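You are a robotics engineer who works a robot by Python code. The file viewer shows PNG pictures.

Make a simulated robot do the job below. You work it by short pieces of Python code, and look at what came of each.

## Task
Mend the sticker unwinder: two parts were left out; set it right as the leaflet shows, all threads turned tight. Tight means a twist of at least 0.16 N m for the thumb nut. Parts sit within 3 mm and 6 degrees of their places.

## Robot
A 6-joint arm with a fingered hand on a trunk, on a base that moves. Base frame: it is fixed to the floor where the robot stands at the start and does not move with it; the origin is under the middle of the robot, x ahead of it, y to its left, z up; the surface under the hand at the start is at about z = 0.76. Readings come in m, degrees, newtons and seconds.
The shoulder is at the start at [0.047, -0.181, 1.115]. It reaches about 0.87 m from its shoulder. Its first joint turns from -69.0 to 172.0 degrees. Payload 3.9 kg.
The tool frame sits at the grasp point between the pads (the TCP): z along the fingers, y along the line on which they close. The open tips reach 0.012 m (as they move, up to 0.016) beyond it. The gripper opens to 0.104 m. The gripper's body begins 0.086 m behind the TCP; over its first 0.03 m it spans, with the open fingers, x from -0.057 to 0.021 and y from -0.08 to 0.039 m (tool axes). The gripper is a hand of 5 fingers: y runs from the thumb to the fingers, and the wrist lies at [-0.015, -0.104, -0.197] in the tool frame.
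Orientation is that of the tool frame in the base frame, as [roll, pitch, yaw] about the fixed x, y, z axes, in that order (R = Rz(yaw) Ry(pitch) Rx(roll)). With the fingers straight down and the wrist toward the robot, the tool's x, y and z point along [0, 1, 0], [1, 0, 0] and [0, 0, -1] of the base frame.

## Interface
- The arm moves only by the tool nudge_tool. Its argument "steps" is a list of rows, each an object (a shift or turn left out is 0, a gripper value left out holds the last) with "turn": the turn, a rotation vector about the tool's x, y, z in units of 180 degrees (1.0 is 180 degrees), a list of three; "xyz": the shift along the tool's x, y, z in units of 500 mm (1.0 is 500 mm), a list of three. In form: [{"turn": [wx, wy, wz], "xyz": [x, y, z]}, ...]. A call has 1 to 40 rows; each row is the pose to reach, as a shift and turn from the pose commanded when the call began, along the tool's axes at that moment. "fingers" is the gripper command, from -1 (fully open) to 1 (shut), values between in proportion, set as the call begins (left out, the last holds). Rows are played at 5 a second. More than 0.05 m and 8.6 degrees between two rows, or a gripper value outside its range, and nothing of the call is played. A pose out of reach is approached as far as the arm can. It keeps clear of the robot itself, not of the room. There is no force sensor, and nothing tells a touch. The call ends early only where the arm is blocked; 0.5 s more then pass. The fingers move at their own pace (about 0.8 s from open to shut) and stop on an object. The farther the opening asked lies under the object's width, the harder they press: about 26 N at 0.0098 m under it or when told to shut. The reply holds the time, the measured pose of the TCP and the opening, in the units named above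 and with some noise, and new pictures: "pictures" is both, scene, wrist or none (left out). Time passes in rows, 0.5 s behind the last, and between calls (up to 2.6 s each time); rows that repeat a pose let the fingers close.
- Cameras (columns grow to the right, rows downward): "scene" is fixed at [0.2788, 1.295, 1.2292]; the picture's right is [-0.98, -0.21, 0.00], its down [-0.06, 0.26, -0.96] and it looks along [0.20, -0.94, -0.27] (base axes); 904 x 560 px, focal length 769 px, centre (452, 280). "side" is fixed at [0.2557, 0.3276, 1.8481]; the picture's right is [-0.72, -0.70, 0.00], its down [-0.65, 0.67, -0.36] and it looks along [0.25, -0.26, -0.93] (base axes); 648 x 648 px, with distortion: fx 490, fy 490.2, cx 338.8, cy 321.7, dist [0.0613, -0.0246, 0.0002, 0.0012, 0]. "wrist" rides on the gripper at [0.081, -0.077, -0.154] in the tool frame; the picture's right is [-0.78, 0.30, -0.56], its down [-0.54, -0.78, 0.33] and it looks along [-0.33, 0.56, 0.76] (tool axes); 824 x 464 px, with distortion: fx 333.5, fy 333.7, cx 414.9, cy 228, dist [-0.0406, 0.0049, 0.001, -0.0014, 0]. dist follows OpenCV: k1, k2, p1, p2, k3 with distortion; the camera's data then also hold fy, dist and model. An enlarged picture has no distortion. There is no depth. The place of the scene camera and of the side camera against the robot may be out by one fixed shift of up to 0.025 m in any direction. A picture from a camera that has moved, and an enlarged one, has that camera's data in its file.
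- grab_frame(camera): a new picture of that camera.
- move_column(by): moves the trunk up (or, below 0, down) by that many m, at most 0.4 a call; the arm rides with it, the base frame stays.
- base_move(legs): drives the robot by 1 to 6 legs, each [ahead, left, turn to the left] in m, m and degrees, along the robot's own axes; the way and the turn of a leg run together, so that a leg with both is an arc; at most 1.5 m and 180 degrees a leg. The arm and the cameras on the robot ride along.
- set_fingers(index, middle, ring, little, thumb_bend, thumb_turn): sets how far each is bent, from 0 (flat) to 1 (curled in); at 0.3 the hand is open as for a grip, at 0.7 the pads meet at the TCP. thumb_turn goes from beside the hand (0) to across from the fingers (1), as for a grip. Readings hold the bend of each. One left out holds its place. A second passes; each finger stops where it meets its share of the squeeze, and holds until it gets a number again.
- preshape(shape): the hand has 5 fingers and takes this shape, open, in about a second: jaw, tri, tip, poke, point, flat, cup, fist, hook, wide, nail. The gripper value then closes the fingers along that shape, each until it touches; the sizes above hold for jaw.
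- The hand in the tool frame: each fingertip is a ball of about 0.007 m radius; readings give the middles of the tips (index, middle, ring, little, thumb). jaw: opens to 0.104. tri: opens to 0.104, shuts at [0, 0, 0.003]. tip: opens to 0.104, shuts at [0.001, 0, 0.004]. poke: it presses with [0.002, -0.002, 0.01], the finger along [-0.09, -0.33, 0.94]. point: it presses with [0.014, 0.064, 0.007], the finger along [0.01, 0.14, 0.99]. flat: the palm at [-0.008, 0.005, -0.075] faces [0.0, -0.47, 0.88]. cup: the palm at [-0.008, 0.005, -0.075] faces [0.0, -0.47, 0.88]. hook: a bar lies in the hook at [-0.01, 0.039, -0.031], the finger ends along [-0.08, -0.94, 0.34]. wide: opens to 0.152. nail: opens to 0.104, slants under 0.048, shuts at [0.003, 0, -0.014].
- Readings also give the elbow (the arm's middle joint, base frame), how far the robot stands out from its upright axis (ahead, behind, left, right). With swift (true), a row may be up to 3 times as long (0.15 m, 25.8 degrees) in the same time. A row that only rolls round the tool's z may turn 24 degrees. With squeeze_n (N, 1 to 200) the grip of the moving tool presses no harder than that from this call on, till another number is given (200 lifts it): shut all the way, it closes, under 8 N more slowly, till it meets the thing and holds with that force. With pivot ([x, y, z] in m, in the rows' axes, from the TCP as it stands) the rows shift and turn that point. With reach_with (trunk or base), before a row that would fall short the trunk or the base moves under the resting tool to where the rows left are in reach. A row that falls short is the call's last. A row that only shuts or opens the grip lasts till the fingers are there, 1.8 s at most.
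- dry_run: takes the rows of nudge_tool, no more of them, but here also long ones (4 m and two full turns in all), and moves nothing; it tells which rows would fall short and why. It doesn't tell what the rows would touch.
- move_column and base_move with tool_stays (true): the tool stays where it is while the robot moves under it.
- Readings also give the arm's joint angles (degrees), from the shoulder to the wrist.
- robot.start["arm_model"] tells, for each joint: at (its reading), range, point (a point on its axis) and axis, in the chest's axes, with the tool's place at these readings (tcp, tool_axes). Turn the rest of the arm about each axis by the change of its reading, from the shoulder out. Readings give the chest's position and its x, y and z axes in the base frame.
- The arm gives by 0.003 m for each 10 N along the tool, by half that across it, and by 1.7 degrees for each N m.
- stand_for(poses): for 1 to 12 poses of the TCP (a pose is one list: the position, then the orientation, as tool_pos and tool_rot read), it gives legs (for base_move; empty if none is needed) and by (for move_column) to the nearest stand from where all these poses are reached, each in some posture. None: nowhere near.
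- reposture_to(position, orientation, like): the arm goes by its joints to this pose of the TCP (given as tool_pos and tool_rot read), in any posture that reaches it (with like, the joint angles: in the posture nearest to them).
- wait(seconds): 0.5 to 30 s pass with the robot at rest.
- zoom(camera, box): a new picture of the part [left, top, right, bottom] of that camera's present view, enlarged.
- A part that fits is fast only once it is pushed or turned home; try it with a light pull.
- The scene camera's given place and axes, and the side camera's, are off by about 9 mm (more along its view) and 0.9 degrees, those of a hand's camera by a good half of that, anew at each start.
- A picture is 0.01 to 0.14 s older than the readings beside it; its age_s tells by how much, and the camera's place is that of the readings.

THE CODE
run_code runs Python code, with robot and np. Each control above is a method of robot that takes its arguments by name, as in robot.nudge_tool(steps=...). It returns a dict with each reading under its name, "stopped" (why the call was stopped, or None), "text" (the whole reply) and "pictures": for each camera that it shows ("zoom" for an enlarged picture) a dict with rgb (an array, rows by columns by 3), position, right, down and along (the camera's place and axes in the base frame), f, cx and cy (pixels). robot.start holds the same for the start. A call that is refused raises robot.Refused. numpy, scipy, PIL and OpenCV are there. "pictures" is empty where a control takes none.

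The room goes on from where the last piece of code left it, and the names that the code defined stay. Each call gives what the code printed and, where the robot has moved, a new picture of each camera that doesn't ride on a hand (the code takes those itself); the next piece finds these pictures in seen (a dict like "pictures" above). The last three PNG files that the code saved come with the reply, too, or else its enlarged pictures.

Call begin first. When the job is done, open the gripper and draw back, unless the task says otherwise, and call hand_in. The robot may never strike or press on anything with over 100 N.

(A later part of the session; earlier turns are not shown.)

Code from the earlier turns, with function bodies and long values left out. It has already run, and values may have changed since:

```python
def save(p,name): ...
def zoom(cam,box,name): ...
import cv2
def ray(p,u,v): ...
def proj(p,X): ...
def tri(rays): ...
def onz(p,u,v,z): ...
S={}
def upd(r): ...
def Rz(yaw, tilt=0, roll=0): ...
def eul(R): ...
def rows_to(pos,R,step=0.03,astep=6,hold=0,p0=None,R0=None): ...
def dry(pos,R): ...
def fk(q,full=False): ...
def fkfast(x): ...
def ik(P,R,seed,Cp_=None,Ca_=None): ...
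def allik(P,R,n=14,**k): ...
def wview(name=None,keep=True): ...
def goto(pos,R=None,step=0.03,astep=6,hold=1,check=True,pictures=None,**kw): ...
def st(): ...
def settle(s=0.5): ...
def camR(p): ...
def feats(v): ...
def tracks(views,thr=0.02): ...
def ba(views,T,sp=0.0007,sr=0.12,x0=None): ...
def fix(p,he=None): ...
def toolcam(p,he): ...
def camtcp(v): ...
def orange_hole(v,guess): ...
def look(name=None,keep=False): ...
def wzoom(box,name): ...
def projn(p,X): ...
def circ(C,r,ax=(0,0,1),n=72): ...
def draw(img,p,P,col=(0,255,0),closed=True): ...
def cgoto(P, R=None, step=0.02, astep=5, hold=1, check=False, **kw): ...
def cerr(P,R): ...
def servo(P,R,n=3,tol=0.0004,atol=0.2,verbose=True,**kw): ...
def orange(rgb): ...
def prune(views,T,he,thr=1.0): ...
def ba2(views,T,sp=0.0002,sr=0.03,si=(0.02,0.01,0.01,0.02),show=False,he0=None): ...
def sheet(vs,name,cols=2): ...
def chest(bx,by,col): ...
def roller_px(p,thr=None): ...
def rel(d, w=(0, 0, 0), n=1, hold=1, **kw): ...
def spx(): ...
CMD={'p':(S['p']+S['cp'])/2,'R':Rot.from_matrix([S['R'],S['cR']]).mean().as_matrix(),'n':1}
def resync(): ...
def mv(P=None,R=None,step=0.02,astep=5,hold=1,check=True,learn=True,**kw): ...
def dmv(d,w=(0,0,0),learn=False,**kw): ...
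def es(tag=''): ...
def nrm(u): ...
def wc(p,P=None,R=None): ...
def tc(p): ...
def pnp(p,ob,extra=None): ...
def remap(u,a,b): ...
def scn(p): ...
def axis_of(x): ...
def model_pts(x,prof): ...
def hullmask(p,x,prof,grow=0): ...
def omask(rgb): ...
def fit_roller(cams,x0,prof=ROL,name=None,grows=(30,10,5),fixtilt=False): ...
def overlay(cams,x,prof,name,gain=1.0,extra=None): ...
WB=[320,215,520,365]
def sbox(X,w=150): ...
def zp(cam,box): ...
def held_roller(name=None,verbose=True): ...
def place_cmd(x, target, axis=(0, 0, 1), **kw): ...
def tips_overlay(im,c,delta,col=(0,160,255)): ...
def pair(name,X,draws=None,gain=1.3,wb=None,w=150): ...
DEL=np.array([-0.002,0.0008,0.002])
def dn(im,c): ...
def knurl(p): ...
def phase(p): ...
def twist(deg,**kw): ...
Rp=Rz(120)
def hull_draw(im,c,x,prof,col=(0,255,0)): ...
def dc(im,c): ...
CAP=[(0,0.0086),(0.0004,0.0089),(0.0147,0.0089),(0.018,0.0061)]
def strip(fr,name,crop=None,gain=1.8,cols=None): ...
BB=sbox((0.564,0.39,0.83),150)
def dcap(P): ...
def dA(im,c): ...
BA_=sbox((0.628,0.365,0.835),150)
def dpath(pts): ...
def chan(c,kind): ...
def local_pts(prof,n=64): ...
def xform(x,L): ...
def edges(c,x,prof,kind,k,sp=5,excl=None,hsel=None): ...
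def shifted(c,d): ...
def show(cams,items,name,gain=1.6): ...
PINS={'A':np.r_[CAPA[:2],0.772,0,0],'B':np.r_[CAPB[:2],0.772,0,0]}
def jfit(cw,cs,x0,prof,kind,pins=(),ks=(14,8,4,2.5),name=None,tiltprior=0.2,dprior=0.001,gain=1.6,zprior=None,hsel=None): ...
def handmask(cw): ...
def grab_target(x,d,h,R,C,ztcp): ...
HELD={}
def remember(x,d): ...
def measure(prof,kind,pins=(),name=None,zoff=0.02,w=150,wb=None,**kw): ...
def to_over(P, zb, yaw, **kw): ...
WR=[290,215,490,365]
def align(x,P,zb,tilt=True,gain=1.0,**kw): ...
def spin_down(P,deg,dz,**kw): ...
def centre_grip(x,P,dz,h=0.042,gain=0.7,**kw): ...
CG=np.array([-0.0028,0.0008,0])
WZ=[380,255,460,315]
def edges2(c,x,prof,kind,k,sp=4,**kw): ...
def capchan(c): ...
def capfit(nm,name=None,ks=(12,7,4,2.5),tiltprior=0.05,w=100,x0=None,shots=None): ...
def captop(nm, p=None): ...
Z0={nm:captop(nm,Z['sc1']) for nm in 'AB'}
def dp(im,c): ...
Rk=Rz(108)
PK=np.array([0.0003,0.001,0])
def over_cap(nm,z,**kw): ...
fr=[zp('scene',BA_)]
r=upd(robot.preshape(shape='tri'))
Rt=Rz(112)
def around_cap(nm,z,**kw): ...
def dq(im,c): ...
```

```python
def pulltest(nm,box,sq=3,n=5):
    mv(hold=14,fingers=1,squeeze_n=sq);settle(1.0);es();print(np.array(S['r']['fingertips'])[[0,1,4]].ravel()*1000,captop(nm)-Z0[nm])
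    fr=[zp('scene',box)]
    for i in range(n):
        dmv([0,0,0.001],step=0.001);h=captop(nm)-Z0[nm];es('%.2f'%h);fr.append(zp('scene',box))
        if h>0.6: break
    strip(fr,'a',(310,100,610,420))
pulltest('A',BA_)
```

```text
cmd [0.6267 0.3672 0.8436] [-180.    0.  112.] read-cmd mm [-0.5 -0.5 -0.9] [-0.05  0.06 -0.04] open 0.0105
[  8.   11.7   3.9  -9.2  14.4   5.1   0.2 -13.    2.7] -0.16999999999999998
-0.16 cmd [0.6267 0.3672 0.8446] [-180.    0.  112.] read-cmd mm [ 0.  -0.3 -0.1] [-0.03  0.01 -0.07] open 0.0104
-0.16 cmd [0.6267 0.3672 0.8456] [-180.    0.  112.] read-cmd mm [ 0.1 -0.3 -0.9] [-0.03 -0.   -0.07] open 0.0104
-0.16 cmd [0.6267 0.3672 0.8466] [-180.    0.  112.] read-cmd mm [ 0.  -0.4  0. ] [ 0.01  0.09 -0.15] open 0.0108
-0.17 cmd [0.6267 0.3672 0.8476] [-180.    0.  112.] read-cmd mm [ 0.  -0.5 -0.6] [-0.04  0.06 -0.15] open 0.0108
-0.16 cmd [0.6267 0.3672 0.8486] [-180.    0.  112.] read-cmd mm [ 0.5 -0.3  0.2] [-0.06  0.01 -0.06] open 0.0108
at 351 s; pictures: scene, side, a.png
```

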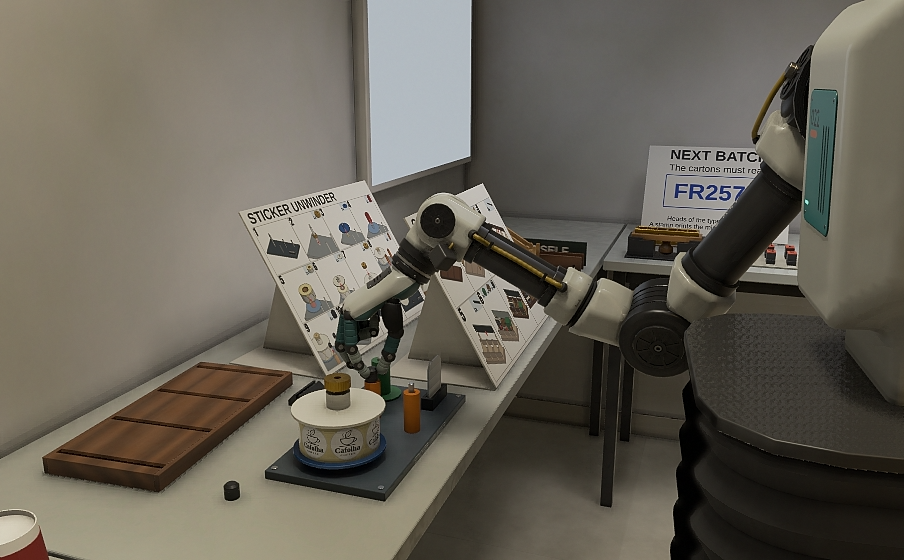

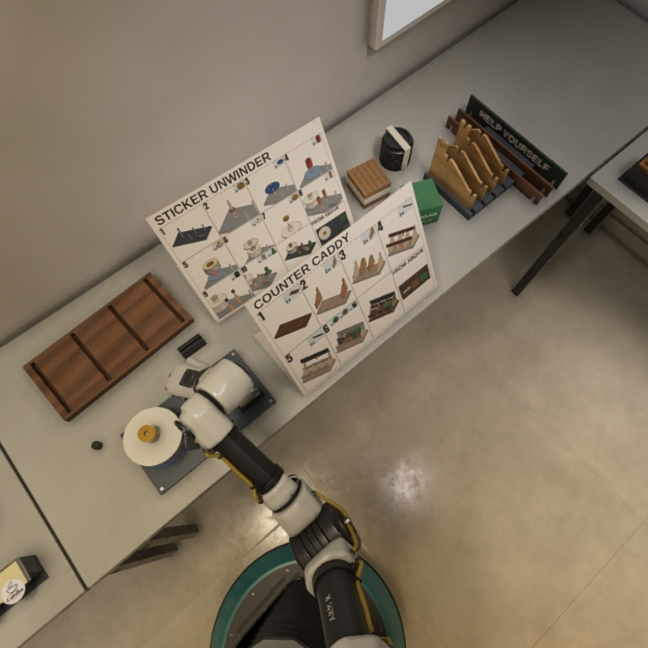

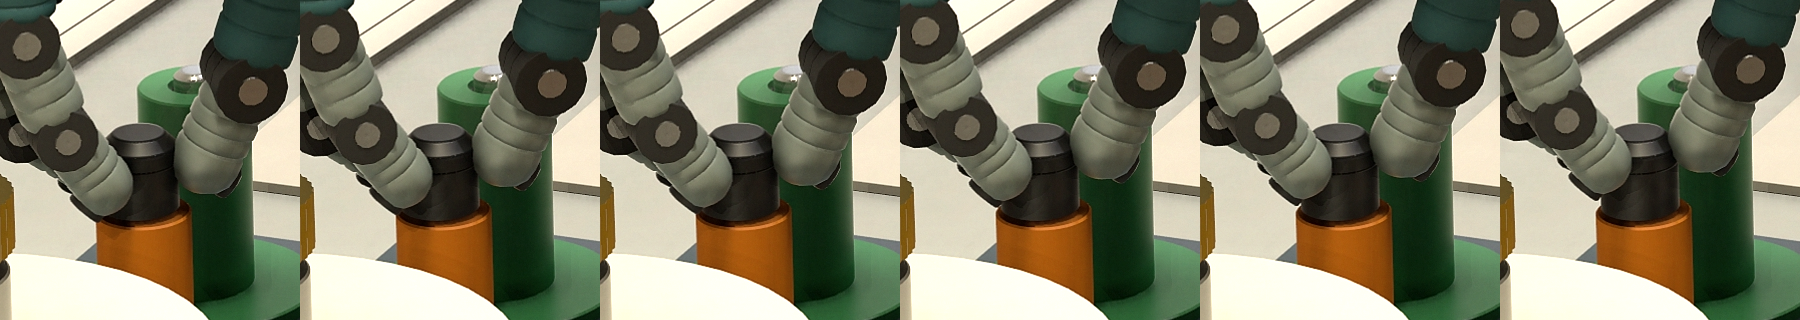

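```python
mv(hold=3,fingers=0.5,squeeze_n=7);dmv([0,0,-0.005],step=0.0025);es()
mv(hold=10,fingers=1,squeeze_n=7);settle();es();print(captop('A')-Z0['A'])
fr=[zp('scene',BA_)]
for i in range(3):
    dmv([0,0,0.001],step=0.001);h=captop('A')-Z0['A'];es('%.2f'%h);fr.append(zp('scene',BA_))
    if h>0.6: break
strip(fr,'a',(310,100,610,420))
```

```text
cmd [0.6267 0.3672 0.8436] [-180.    0.  112.] read-cmd mm [ 0.9 -0.1  1. ] [-0.02  0.   -0.08] open 0.0258
 cmd [0.6267 0.3672 0.8436] [-180.    0.  112.] read-cmd mm [1.  0.1 1.2] [-0.02 -0.01 -0.08] open 0.0092
-0.15999999999999998
-0.16 cmd [0.6267 0.3672 0.8446] [-180.    0.  112.] read-cmd mm [0.7 0.3 0.4] [-0.02  0.02 -0.07] open 0.0103
-0.16 cmd [0.6267 0.3672 0.8456] [-180.    0.  112.] read-cmd mm [-0.5  0.3 -0.6] [-0.02  0.07 -0.11] open 0.0103
-0.16 cmd [0.6267 0.3672 0.8466] [-180.    0.  112.] read-cmd mm [-0.5  0.4 -1.2] [-0.07  0.04 -0.11] open 0.0102
at 360 s; pictures: scene, side, a.png
```

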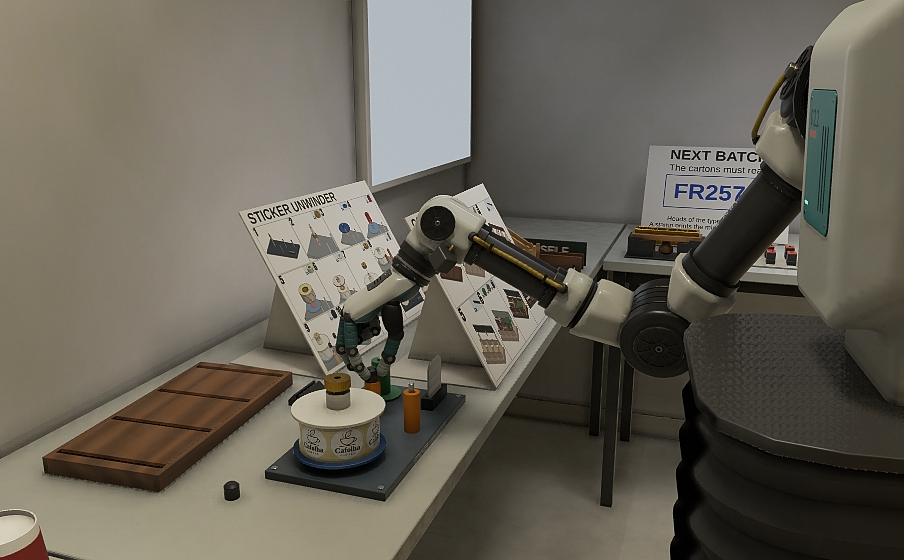

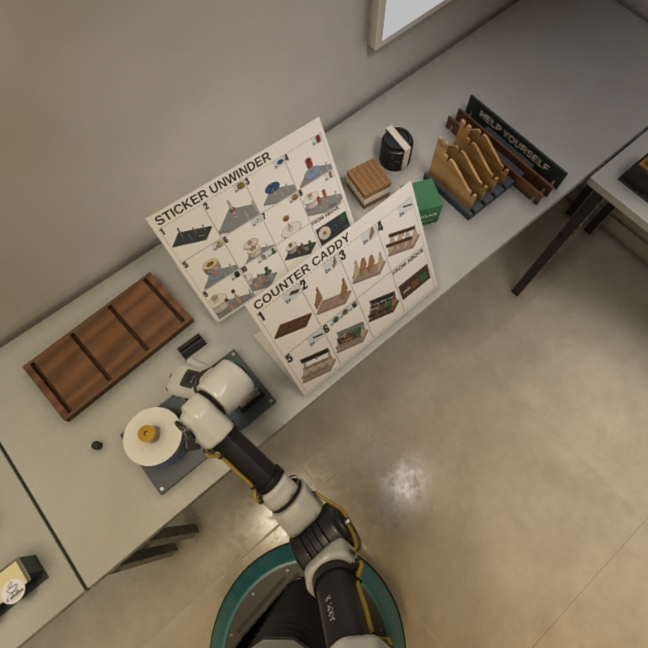

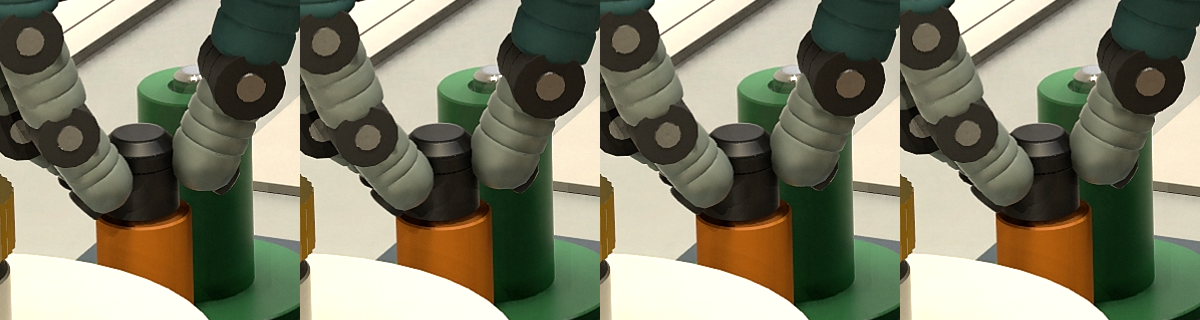

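```python
dmv([0,0,0.001],step=0.001);es('%.2f'%(captop('A')-Z0['A']))
dmv([0,0,-0.003],step=0.0015)
mv(hold=4,fingers=0.4,squeeze_n=8);print(captop('A')-Z0['A'])
mv(CMD['p']+[0,0,0.035],step=0.01);mv(np.r_[CMD['p'][:2],0.925],Rp);print(captop('A')-Z0['A'])
PBp=np.array([0.7275,0.583,0.7595])
mv(np.r_[PBp[:2],0.925]-Rp@CG,Rp);es()
mv(np.r_[PBp[:2],0.80]-Rp@CG,Rp);es();settle()
cw=wc(zp('wrist',WB));cs=scn(zp('scene',sbox(PBp+[0,0,0.012],110)))
x,d,e=jfit(cw,cs,np.r_[PBp,0,0],CAP,'cap',name='a',tiltprior=0.005);print(x[:3],np.degrees(x[3:]),d*1000,e)
mv(grab_target(x,d,0.01,Rp,CG+[0.0006,0,0],0.7752),Rp,step=0.008);es();settle()
cw=wc(zp('wrist',WB));cs=scn(zp('scene',sbox(PBp+[0,0,0.012],110)))
x,d,e=jfit(cw,cs,x,CAP,'cap',name='b',tiltprior=0.005,ks=(8,4,2.5));print('in tool',CMD['R'].T@(x[:3]+axis_of(x)*0.01-d-CMD['p'])*1000,d*1000)
```

```text
-0.16 cmd [0.6267 0.3672 0.8476] [-180.    0.  112.] read-cmd mm [ 0.2 -0.4 -0.9] [ 0.    0.21 -0.13] open 0.0087
-0.15999999999999998
-0.2
 cmd [0.7252 0.5851 0.925 ] [-180.   -0.  120.] read-cmd mm [-1.1  0.7 -0.3] [0.03 0.02 0.18] open 0.0317
 cmd [0.7256 0.5852 0.8001] [-180.   -0.  120.] read-cmd mm [1.1 0.9 0.4] [0.08 0.06 0.17] open 0.0317
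[0.7276 0.5827 0.7593] [ 0.0595 -0.0129] [ 0.2258 -0.4709  0.4875] 0.25017452817187097
 cmd [0.7257 0.5845 0.7751] [180.  -0. 120.] read-cmd mm [ 0.6 -0.7 -0.3] [ 0.11 -0.1   0.19] open 0.0317
in tool [-2.6544  1.2014  5.6799] [-0.3862 -0.2812 -0.2982]
at 374 s; pictures: scene, side, a.png, b.png
```

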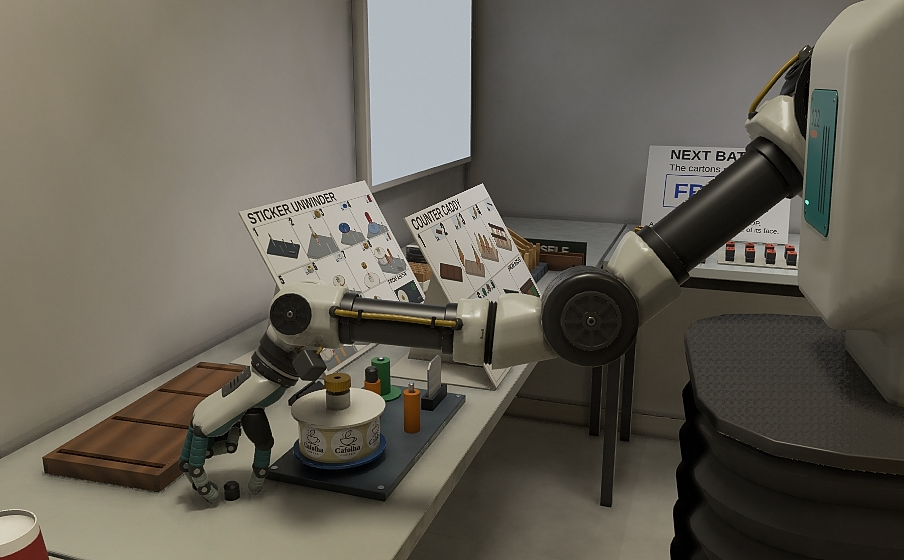

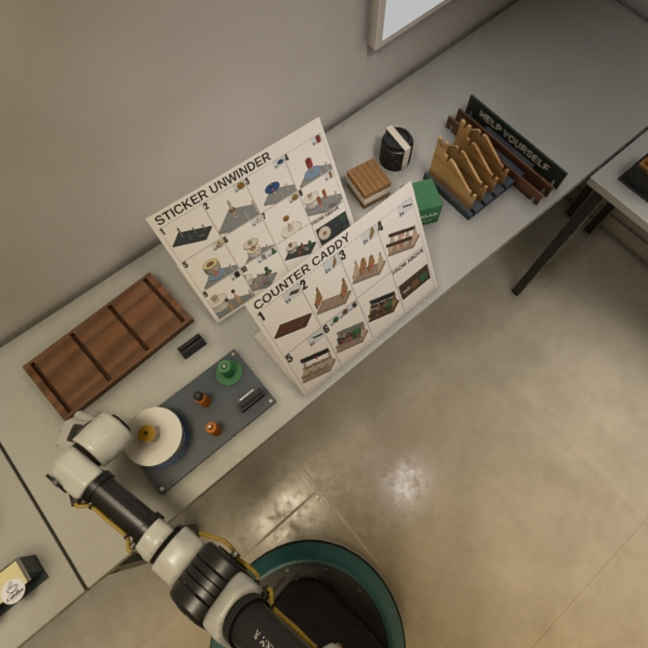

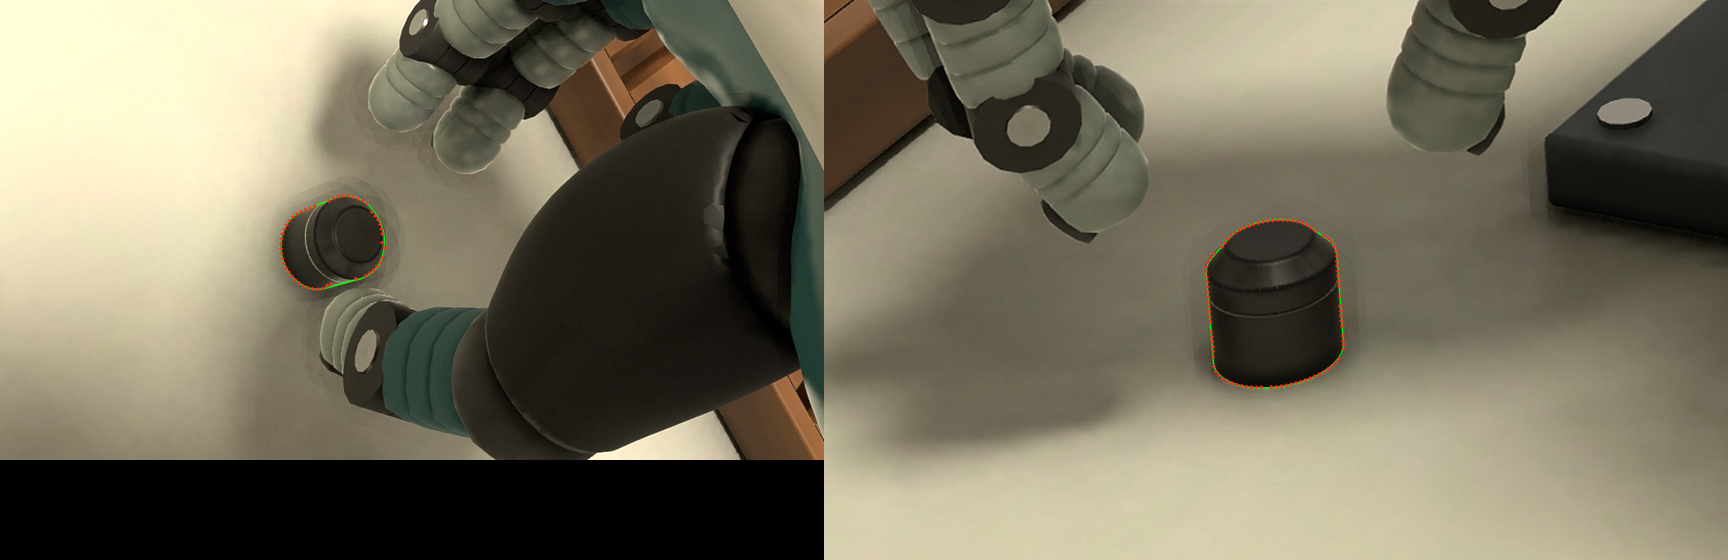

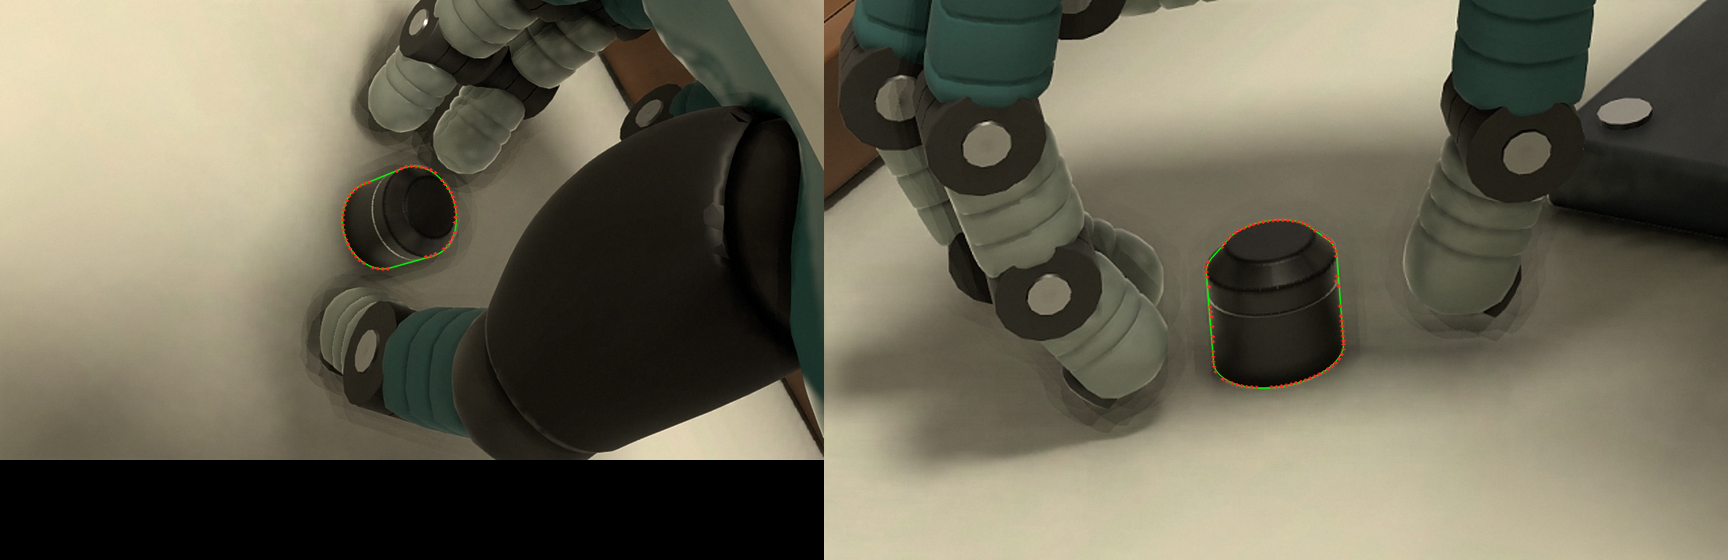

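```python
mv(hold=9,fingers=1,squeeze_n=8);settle();es()
remember(x,d)
mv(CMD['p']+[0,0,0.03],step=0.008);es()
mv(np.r_[CMD['p'][:2],0.925]);es()
assert 0.006<S['r']['opening']<0.013
HELD['a']=np.array([-0.04,0,-1.]);HELD['a']/=np.linalg.norm(HELD['a']);HELD['b']=np.array([-0.0032,0.0008,0.0152]);HELD['d']=np.array([-0.0003,0,0.0003])
mv((0.60,0.43,0.925),Rz(115));
to_over(PINS['B'],0.895,106);to_over(PINS['B'],0.862,106,step=0.012);es();settle()
x=capfit('B');x=capfit('B','a',ks=(5,3,2.5))
```

```text
cmd [0.7257 0.5845 0.7751] [180.  -0. 120.] read-cmd mm [1.  0.1 0.3] [ 0.06 -0.04  0.16] open 0.0082
 cmd [0.7256 0.5845 0.8053] [180.  -0. 120.] read-cmd mm [-0.7 -0.1  0.9] [ 0.11 -0.09  0.07] open 0.0082
 cmd [0.7257 0.5845 0.9248] [179.9  -0.  120.1] read-cmd mm [ 0.8 -0.1 -1.3] [ 0.03 -0.04  0.1 ] open 0.0084
 cmd [0.5626 0.3937 0.8772] [-180.     2.3  106. ] read-cmd mm [0.7 0.1 1.1] [-0.19  0.12  0.06] open 0.01
bottom [0.5632 0.3914 0.8626] tilt [0.9 1.5] d [-0.5  0.6  0.4] hand [-2.5  0.2 15.2] [-1.1  1.2] n [110, 53, 55, 35] res 0.31 || off [-1.09  1.12] gap 22.6
bottom [0.5631 0.3914 0.8626] tilt [1.3 1.3] d [-0.6  0.6  0.5] hand [-2.5  0.2 15.3] [-1.4  1.5] n [115, 55, 58, 32] res 0.30 || off [-1.19  1.15] gap 22.6
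at 386 s; pictures: scene, side, a.png
```

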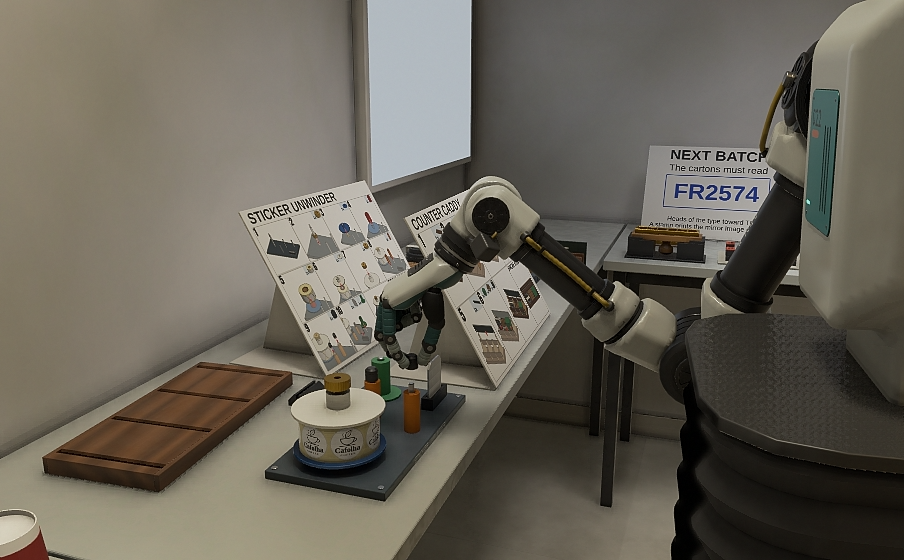

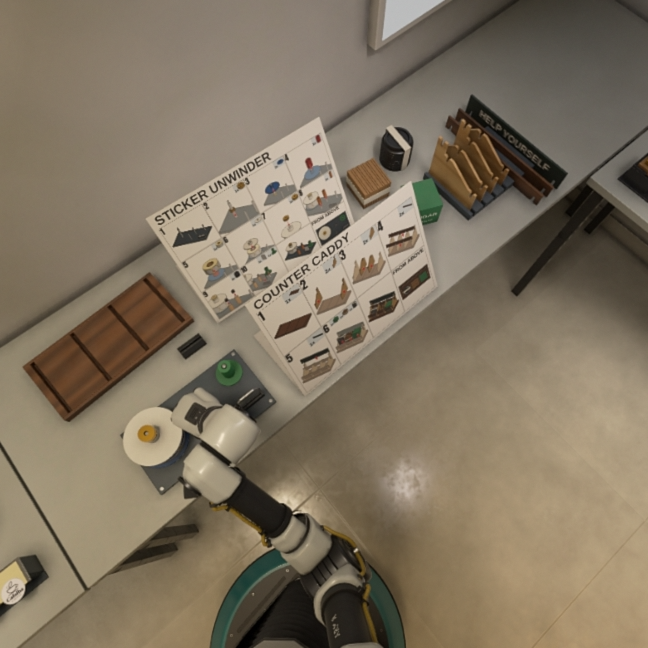

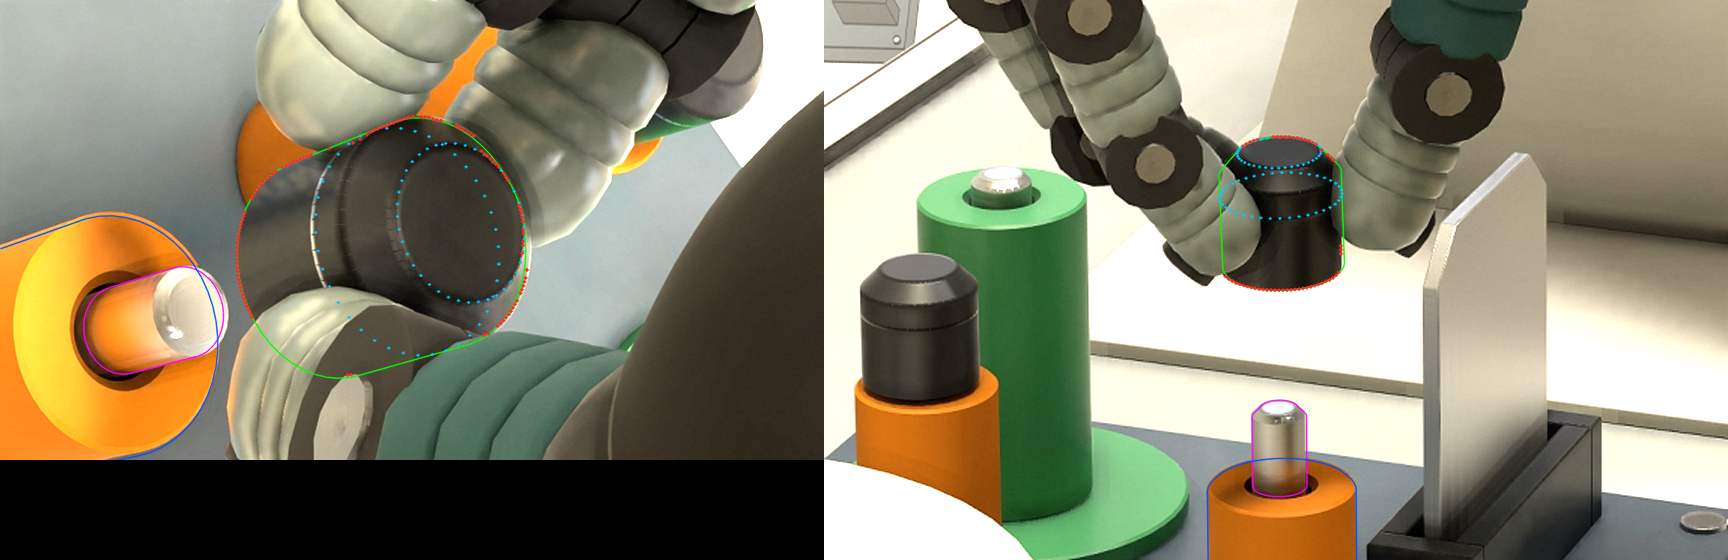

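```python
align(x,PINS['B'],0.852,step=0.004);settle()
x=capfit('B')
align(x,PINS['B'],0.846,step=0.003,gain=0.8,tilt=False);settle()
x=capfit('B',ks=(7,4,2.5))
align(x,PINS['B'],0.842,step=0.002,gain=0.7,tilt=False);settle();es()
x=capfit('B','a',ks=(7,4,2.5))
```

```text
bottom [0.5648 0.3905 0.8521] tilt [-1.2  0.1] d [-0.3  0.8  0.5] hand [-2.5  0.4 15.2] [-1.   0.4] n [85, 69, 54, 23] res 0.27 || off [0.44 0.23] gap 12.1
bottom [0.5641 0.3898 0.8458] tilt [-0.6  0.1] d [-0.6  0.4  0.4] hand [-2.6  0.4 15.3] [-1.1  1. ] n [98, 57, 73, 6] res 0.24 || off [-0.22 -0.45] gap 5.8
 cmd [0.5633 0.3923 0.8568] [178.5   1.4 106. ] read-cmd mm [-0.1  0.4  0.3] [ 0.   -0.06 -0.37] open 0.01
bottom [0.5642 0.3903 0.8424] tilt [-0.4  0.4] d [-0.3  0.6  0.5] hand [-2.4  0.1 15. ] [-0.9  1.3] n [94, 40, 58, 0] res 0.26 || off [-0.09  0.1 ] gap 2.4
at 390 s; pictures: scene, side, a.png
```

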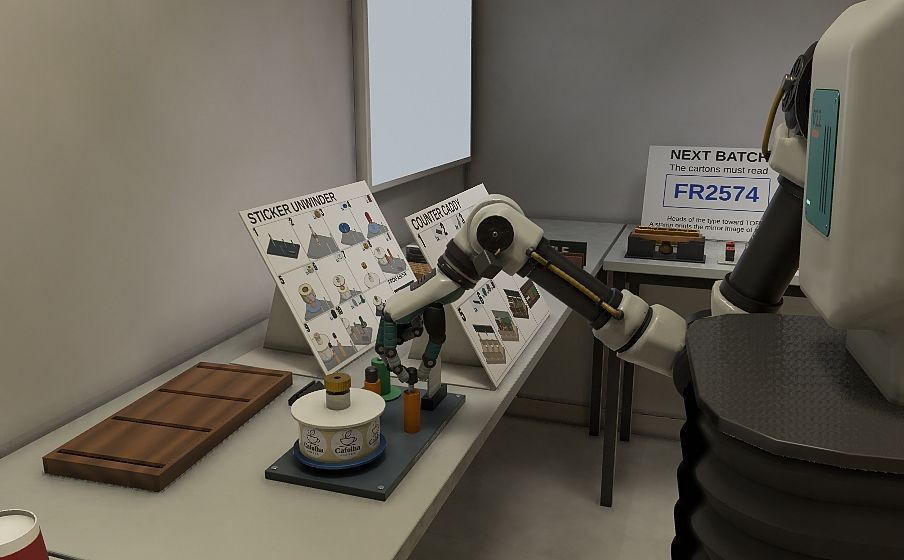

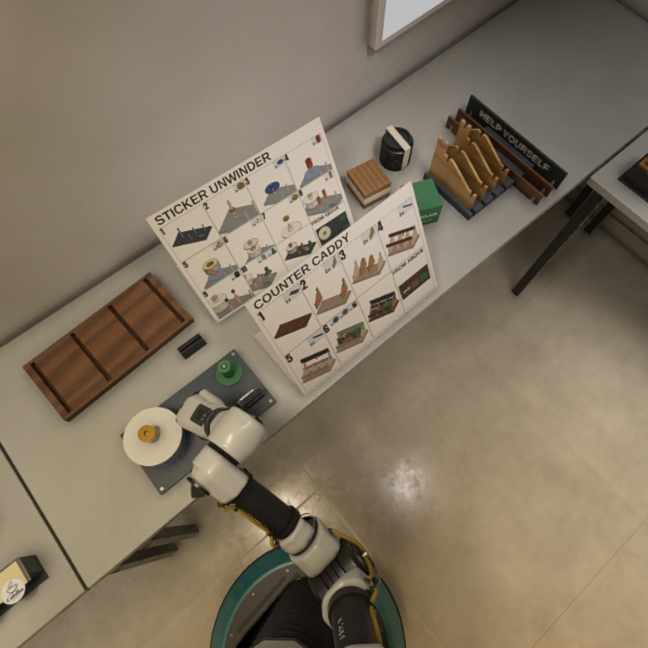

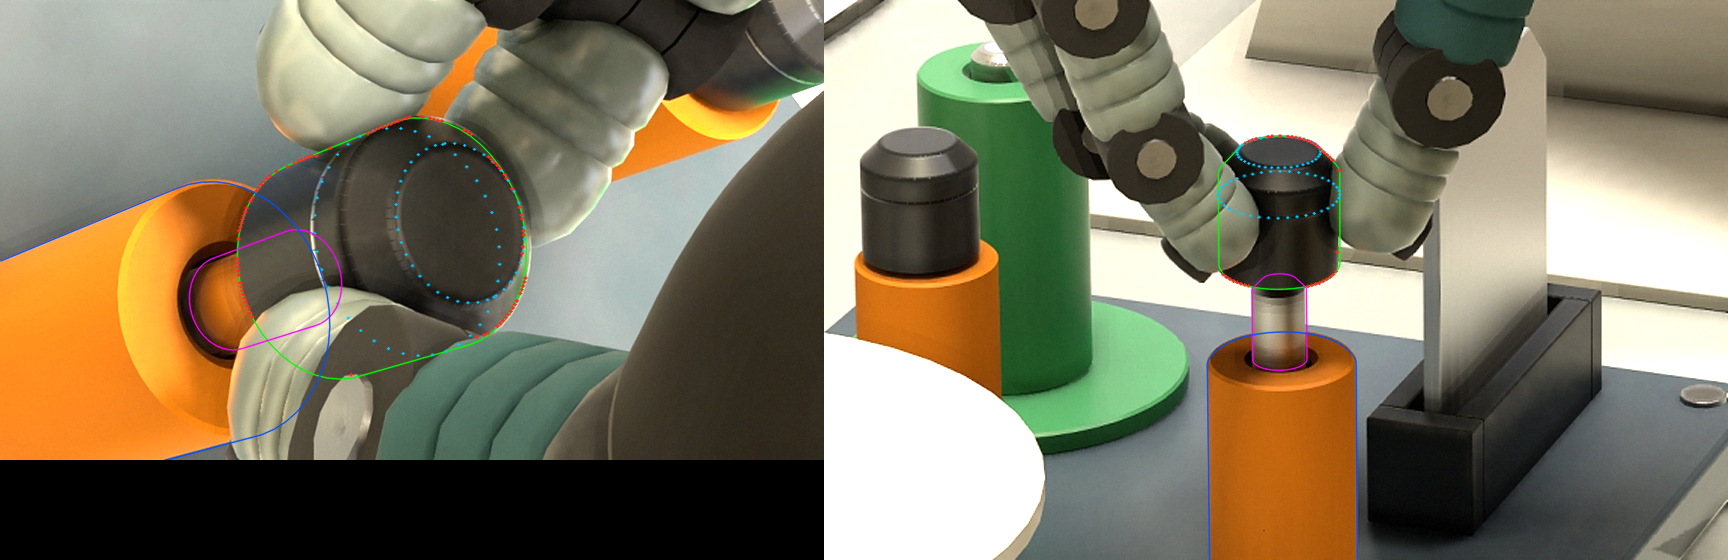

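```python
zexp=x[2]
for dz in (0.004,0.003,0.003,0.003):
    dmv([0,0,-dz],step=0.0015);es();x=capfit('B','a',ks=(7,4,2.5));zexp-=dz
    if x[2]-zexp>0.0015 or S['ep'][2]>0.0025: print('not following');break
print(captop('B')-Z0['B'])
```

```text
cmd [0.5633 0.3923 0.8528] [178.5   1.4 106. ] read-cmd mm [0.2 0.5 0.5] [-0.03 -0.07 -0.33] open 0.01
bottom [0.5645 0.39   0.8388] tilt [-0.9  0.5] d [-0.1  0.3  0.9] hand [-2.5  0.2 14.9] [-0.6  0.9] n [85, 56, 64, 0] res 0.31 || off [ 0.14 -0.21] gap -1.2
 cmd [0.5633 0.3923 0.8498] [178.5   1.4 106. ] read-cmd mm [ 0.6  0.3 -0.4] [-0.06 -0.1  -0.36] open 0.01
bottom [0.5647 0.3899 0.8349] tilt [-2.3  2. ] d [-0.4  0.7  0.3] hand [-3.1  0.4 15.3] [ 1.1 -0.1] n [60, 60, 54, 0] res 0.31 || off [ 0.17 -0.19] gap -5.1
 cmd [0.5633 0.3923 0.8468] [178.5   1.4 106. ] read-cmd mm [-0.  -0.2  0.8] [ 0.01 -0.02 -0.28] open 0.01
bottom [0.5648 0.3896 0.8321] tilt [-2.8  1.6] d [-0.8  0.4  0.7] hand [-3.2  0.9 15.5] [ 0.9 -0.7] n [59, 33, 62, 0] res 0.25 || off [ 0.08 -0.37] gap -7.9
 cmd [0.5633 0.3923 0.8438] [178.5   1.4 106. ] read-cmd mm [ 0.3 -0.1  1.4] [-0.01 -0.08 -0.33] open 0.0099
bottom [0.5647 0.3897 0.8299] tilt [-2.7  0.6] d [-0.4 -0.1  0.6] hand [-2.6  0.6 14.6] [-0.  -0.9] n [54, 35, 54, 0] res 0.37 || off [-0.08 -0.44] gap -10.1
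1.2000000000000002
at 394 s; pictures: scene, side, a.png
```

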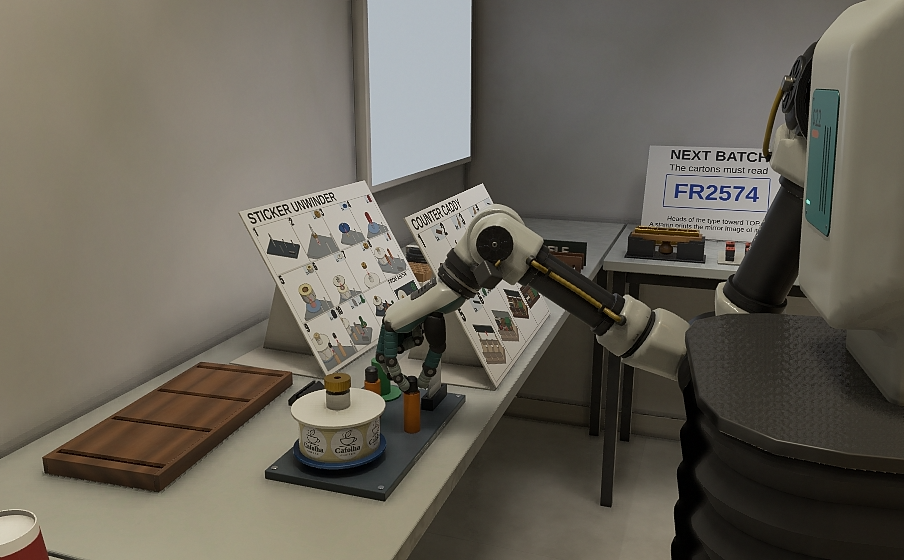

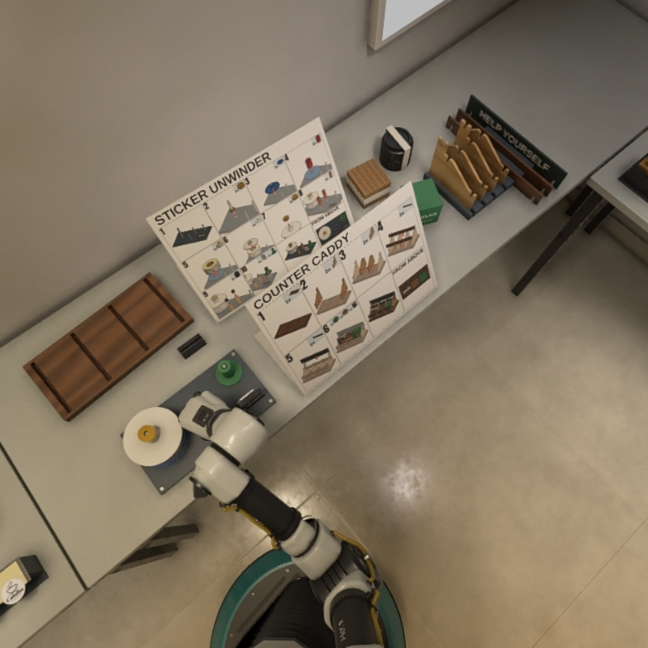

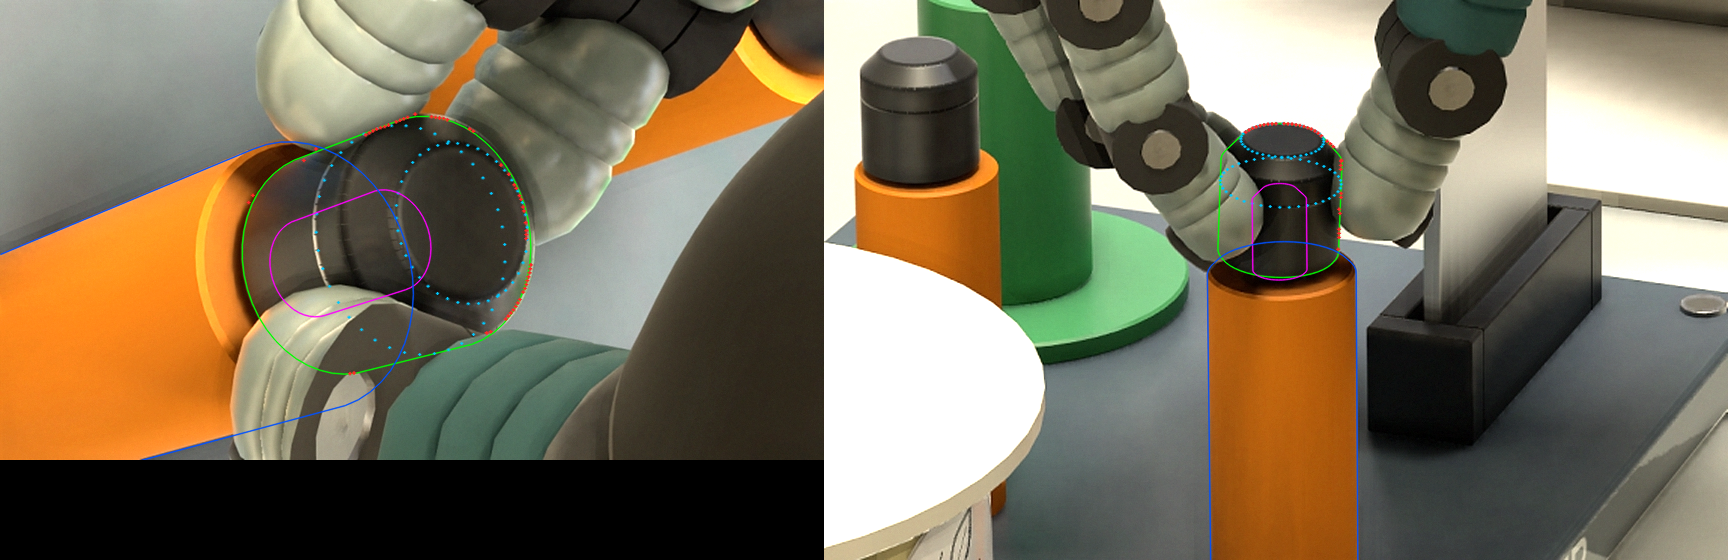

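```python
dmv([0,0,-0.0017],step=0.001);es();print(captop('B')-Z0['B'])
mv(hold=4,fingers=0.4,squeeze_n=12);print(captop('B')-Z0['B'])
mv(CMD['p']+[0,0,0.05],step=0.01);es();print(captop('B')-Z0['B'])
over_cap('B',0.90)
r=upd(robot.preshape(shape='poke'))
r=mv(hold=5,fingers=1,squeeze_n=200);print(r['fingertips'][0])
def over_cap(nm,z,**kw): return mv(np.r_[PINS[nm][:2]+([0.0002,0] if nm=='B' else [0.0003,0]),z]-Rk@PK,Rk,**kw)
over_cap('B',0.8615,step=0.01);es();settle()
cw,cs=pair('a',(0.564,0.39,0.85),dp,gain=1.8,wb=WZ,w=100)
```

```text
cmd [0.5633 0.3923 0.8421] [178.5   1.4 106. ] read-cmd mm [ 0.6 -0.5  2.3] [-0.03 -0.09 -0.35] open 0.0099
-0.020000000000000018
-0.34
 cmd [0.5632 0.3923 0.8921] [178.4   1.4 105.9] read-cmd mm [-0.7 -0.1  0.1] [-0.03 -0.05 -0.34] open 0.0334
-0.33
[0.0029, -0.0003, 0.0029]
 cmd [0.5636 0.3896 0.8615] [180.  -0. 108.] read-cmd mm [-0.5 -0.5  0. ] [ 0.11 -0.02 -0.24] open 0.0
at 403 s; pictures: scene, side, a.png
```

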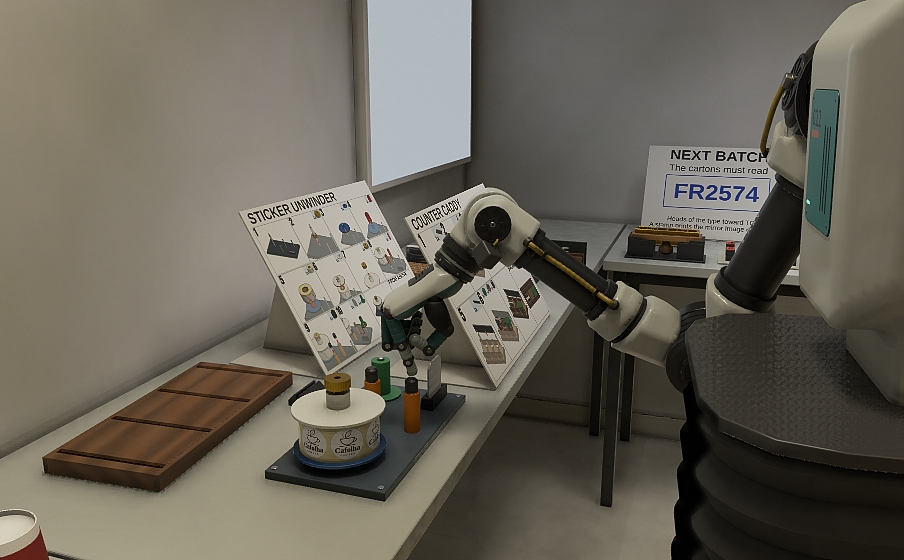

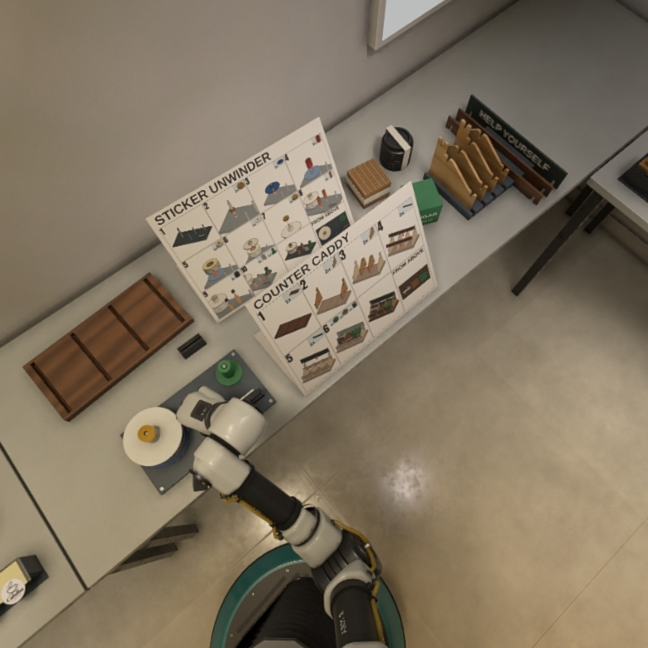

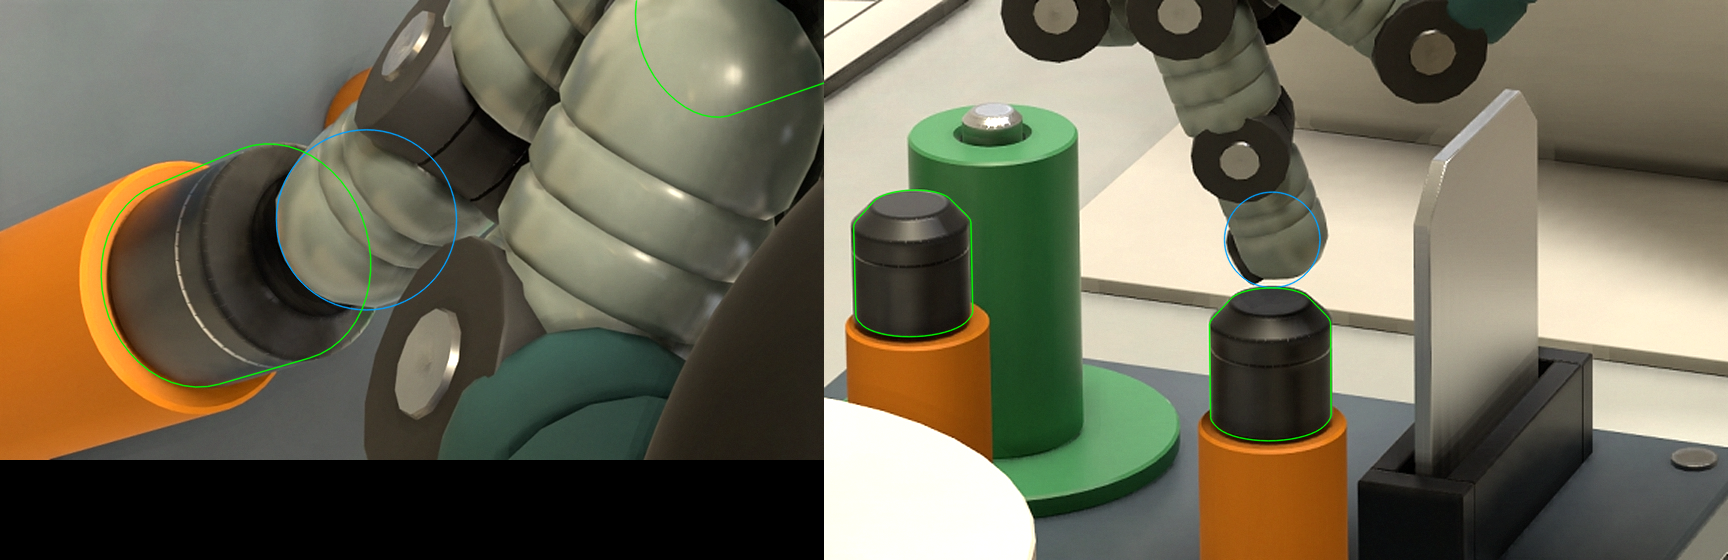

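```python
def press(nm,box,give=0.009):
    fr=[zp('scene',box)]
    for i in range(8):
        r=dmv([0,0,-0.002],step=0.001,hold=2);es(str(np.array(r['fingertips'][0])*1000))
        if i%2: fr.append(zp('scene',box))
        if S['ep'][2]>give-0.0005 or r['stopped']: break
    fr.append(zp('scene',box));strip(fr,'b',(320,20,600,380))
    mv(np.r_[CMD['p'][:2],0.862],step=0.003,learn=False)
dmv([0.0008,0,0])
press('B',BB)
over_cap('B',0.895,step=0.012);es();print(captop('B')-Z0['B'])
r=upd(robot.preshape(shape='tri'))
around_cap('B',0.89,fingers=0.4,squeeze_n=7,hold=4);es()
around_cap('B',0.8432,step=0.01);es();settle()
cw,cs=pair('c',(0.564,0.39,0.84),dq,gain=1.6,wb=WR)
```

```text
[ 2.9 -0.3  2.9] cmd [0.5644 0.3896 0.8595] [180.  -0. 108.] read-cmd mm [-0.4  1.6  0.5] [ 0.1   0.01 -0.18] open 0.0
[ 2.9 -0.3  2.9] cmd [0.5644 0.3896 0.8575] [180.  -0. 108.] read-cmd mm [0.1 0.7 0.8] [ 0.07 -0.06 -0.18] open 0.0
[1.7 0.2 3. ] cmd [0.5644 0.3896 0.8555] [180.  -0. 108.] read-cmd mm [-0.   0.9  2.4] [ 0.05 -0.16 -0.23] open 0.0
[1.7 0.2 3. ] cmd [0.5644 0.3896 0.8535] [180.  -0. 108.] read-cmd mm [0.7 1.3 3.9] [ 0.21 -0.36 -0.14] open 0.0
[1.7 0.2 3. ] cmd [0.5644 0.3896 0.8515] [180.  -0. 108.] read-cmd mm [-0.5  0.8  6.6] [ 0.22 -0.48 -0.17] open 0.0
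[ 2.2 -1.1  3.2] cmd [0.5644 0.3896 0.8495] [180.  -0. 108.] read-cmd mm [-0.6  1.   7.4] [ 0.19 -0.56 -0.18] open 0.0
[ 2.2 -1.1  3.2] cmd [0.5644 0.3896 0.8475] [180.  -0. 108.] read-cmd mm [ 0.4  0.7 10.2] [ 0.15 -0.78 -0.15] open 0.0
 cmd [0.5637 0.3896 0.8951] [180.  -0. 108.] read-cmd mm [ 0.1 -0.2  0.8] [ 0.05 -0.05 -0.27] open 0.0
-0.020000000000000018
 cmd [0.5631 0.3925 0.8901] [-180.    0.  112.] read-cmd mm [-0.3 -0.1  0.6] [-0.03  0.02 -0.12] open 0.033
 cmd [0.5632 0.3927 0.8434] [-180.    0.  112.] read-cmd mm [0.6 1.  1.1] [-0.03  0.02 -0.09] open 0.0312
at 420 s; pictures: scene, side, b.png, c.png
```

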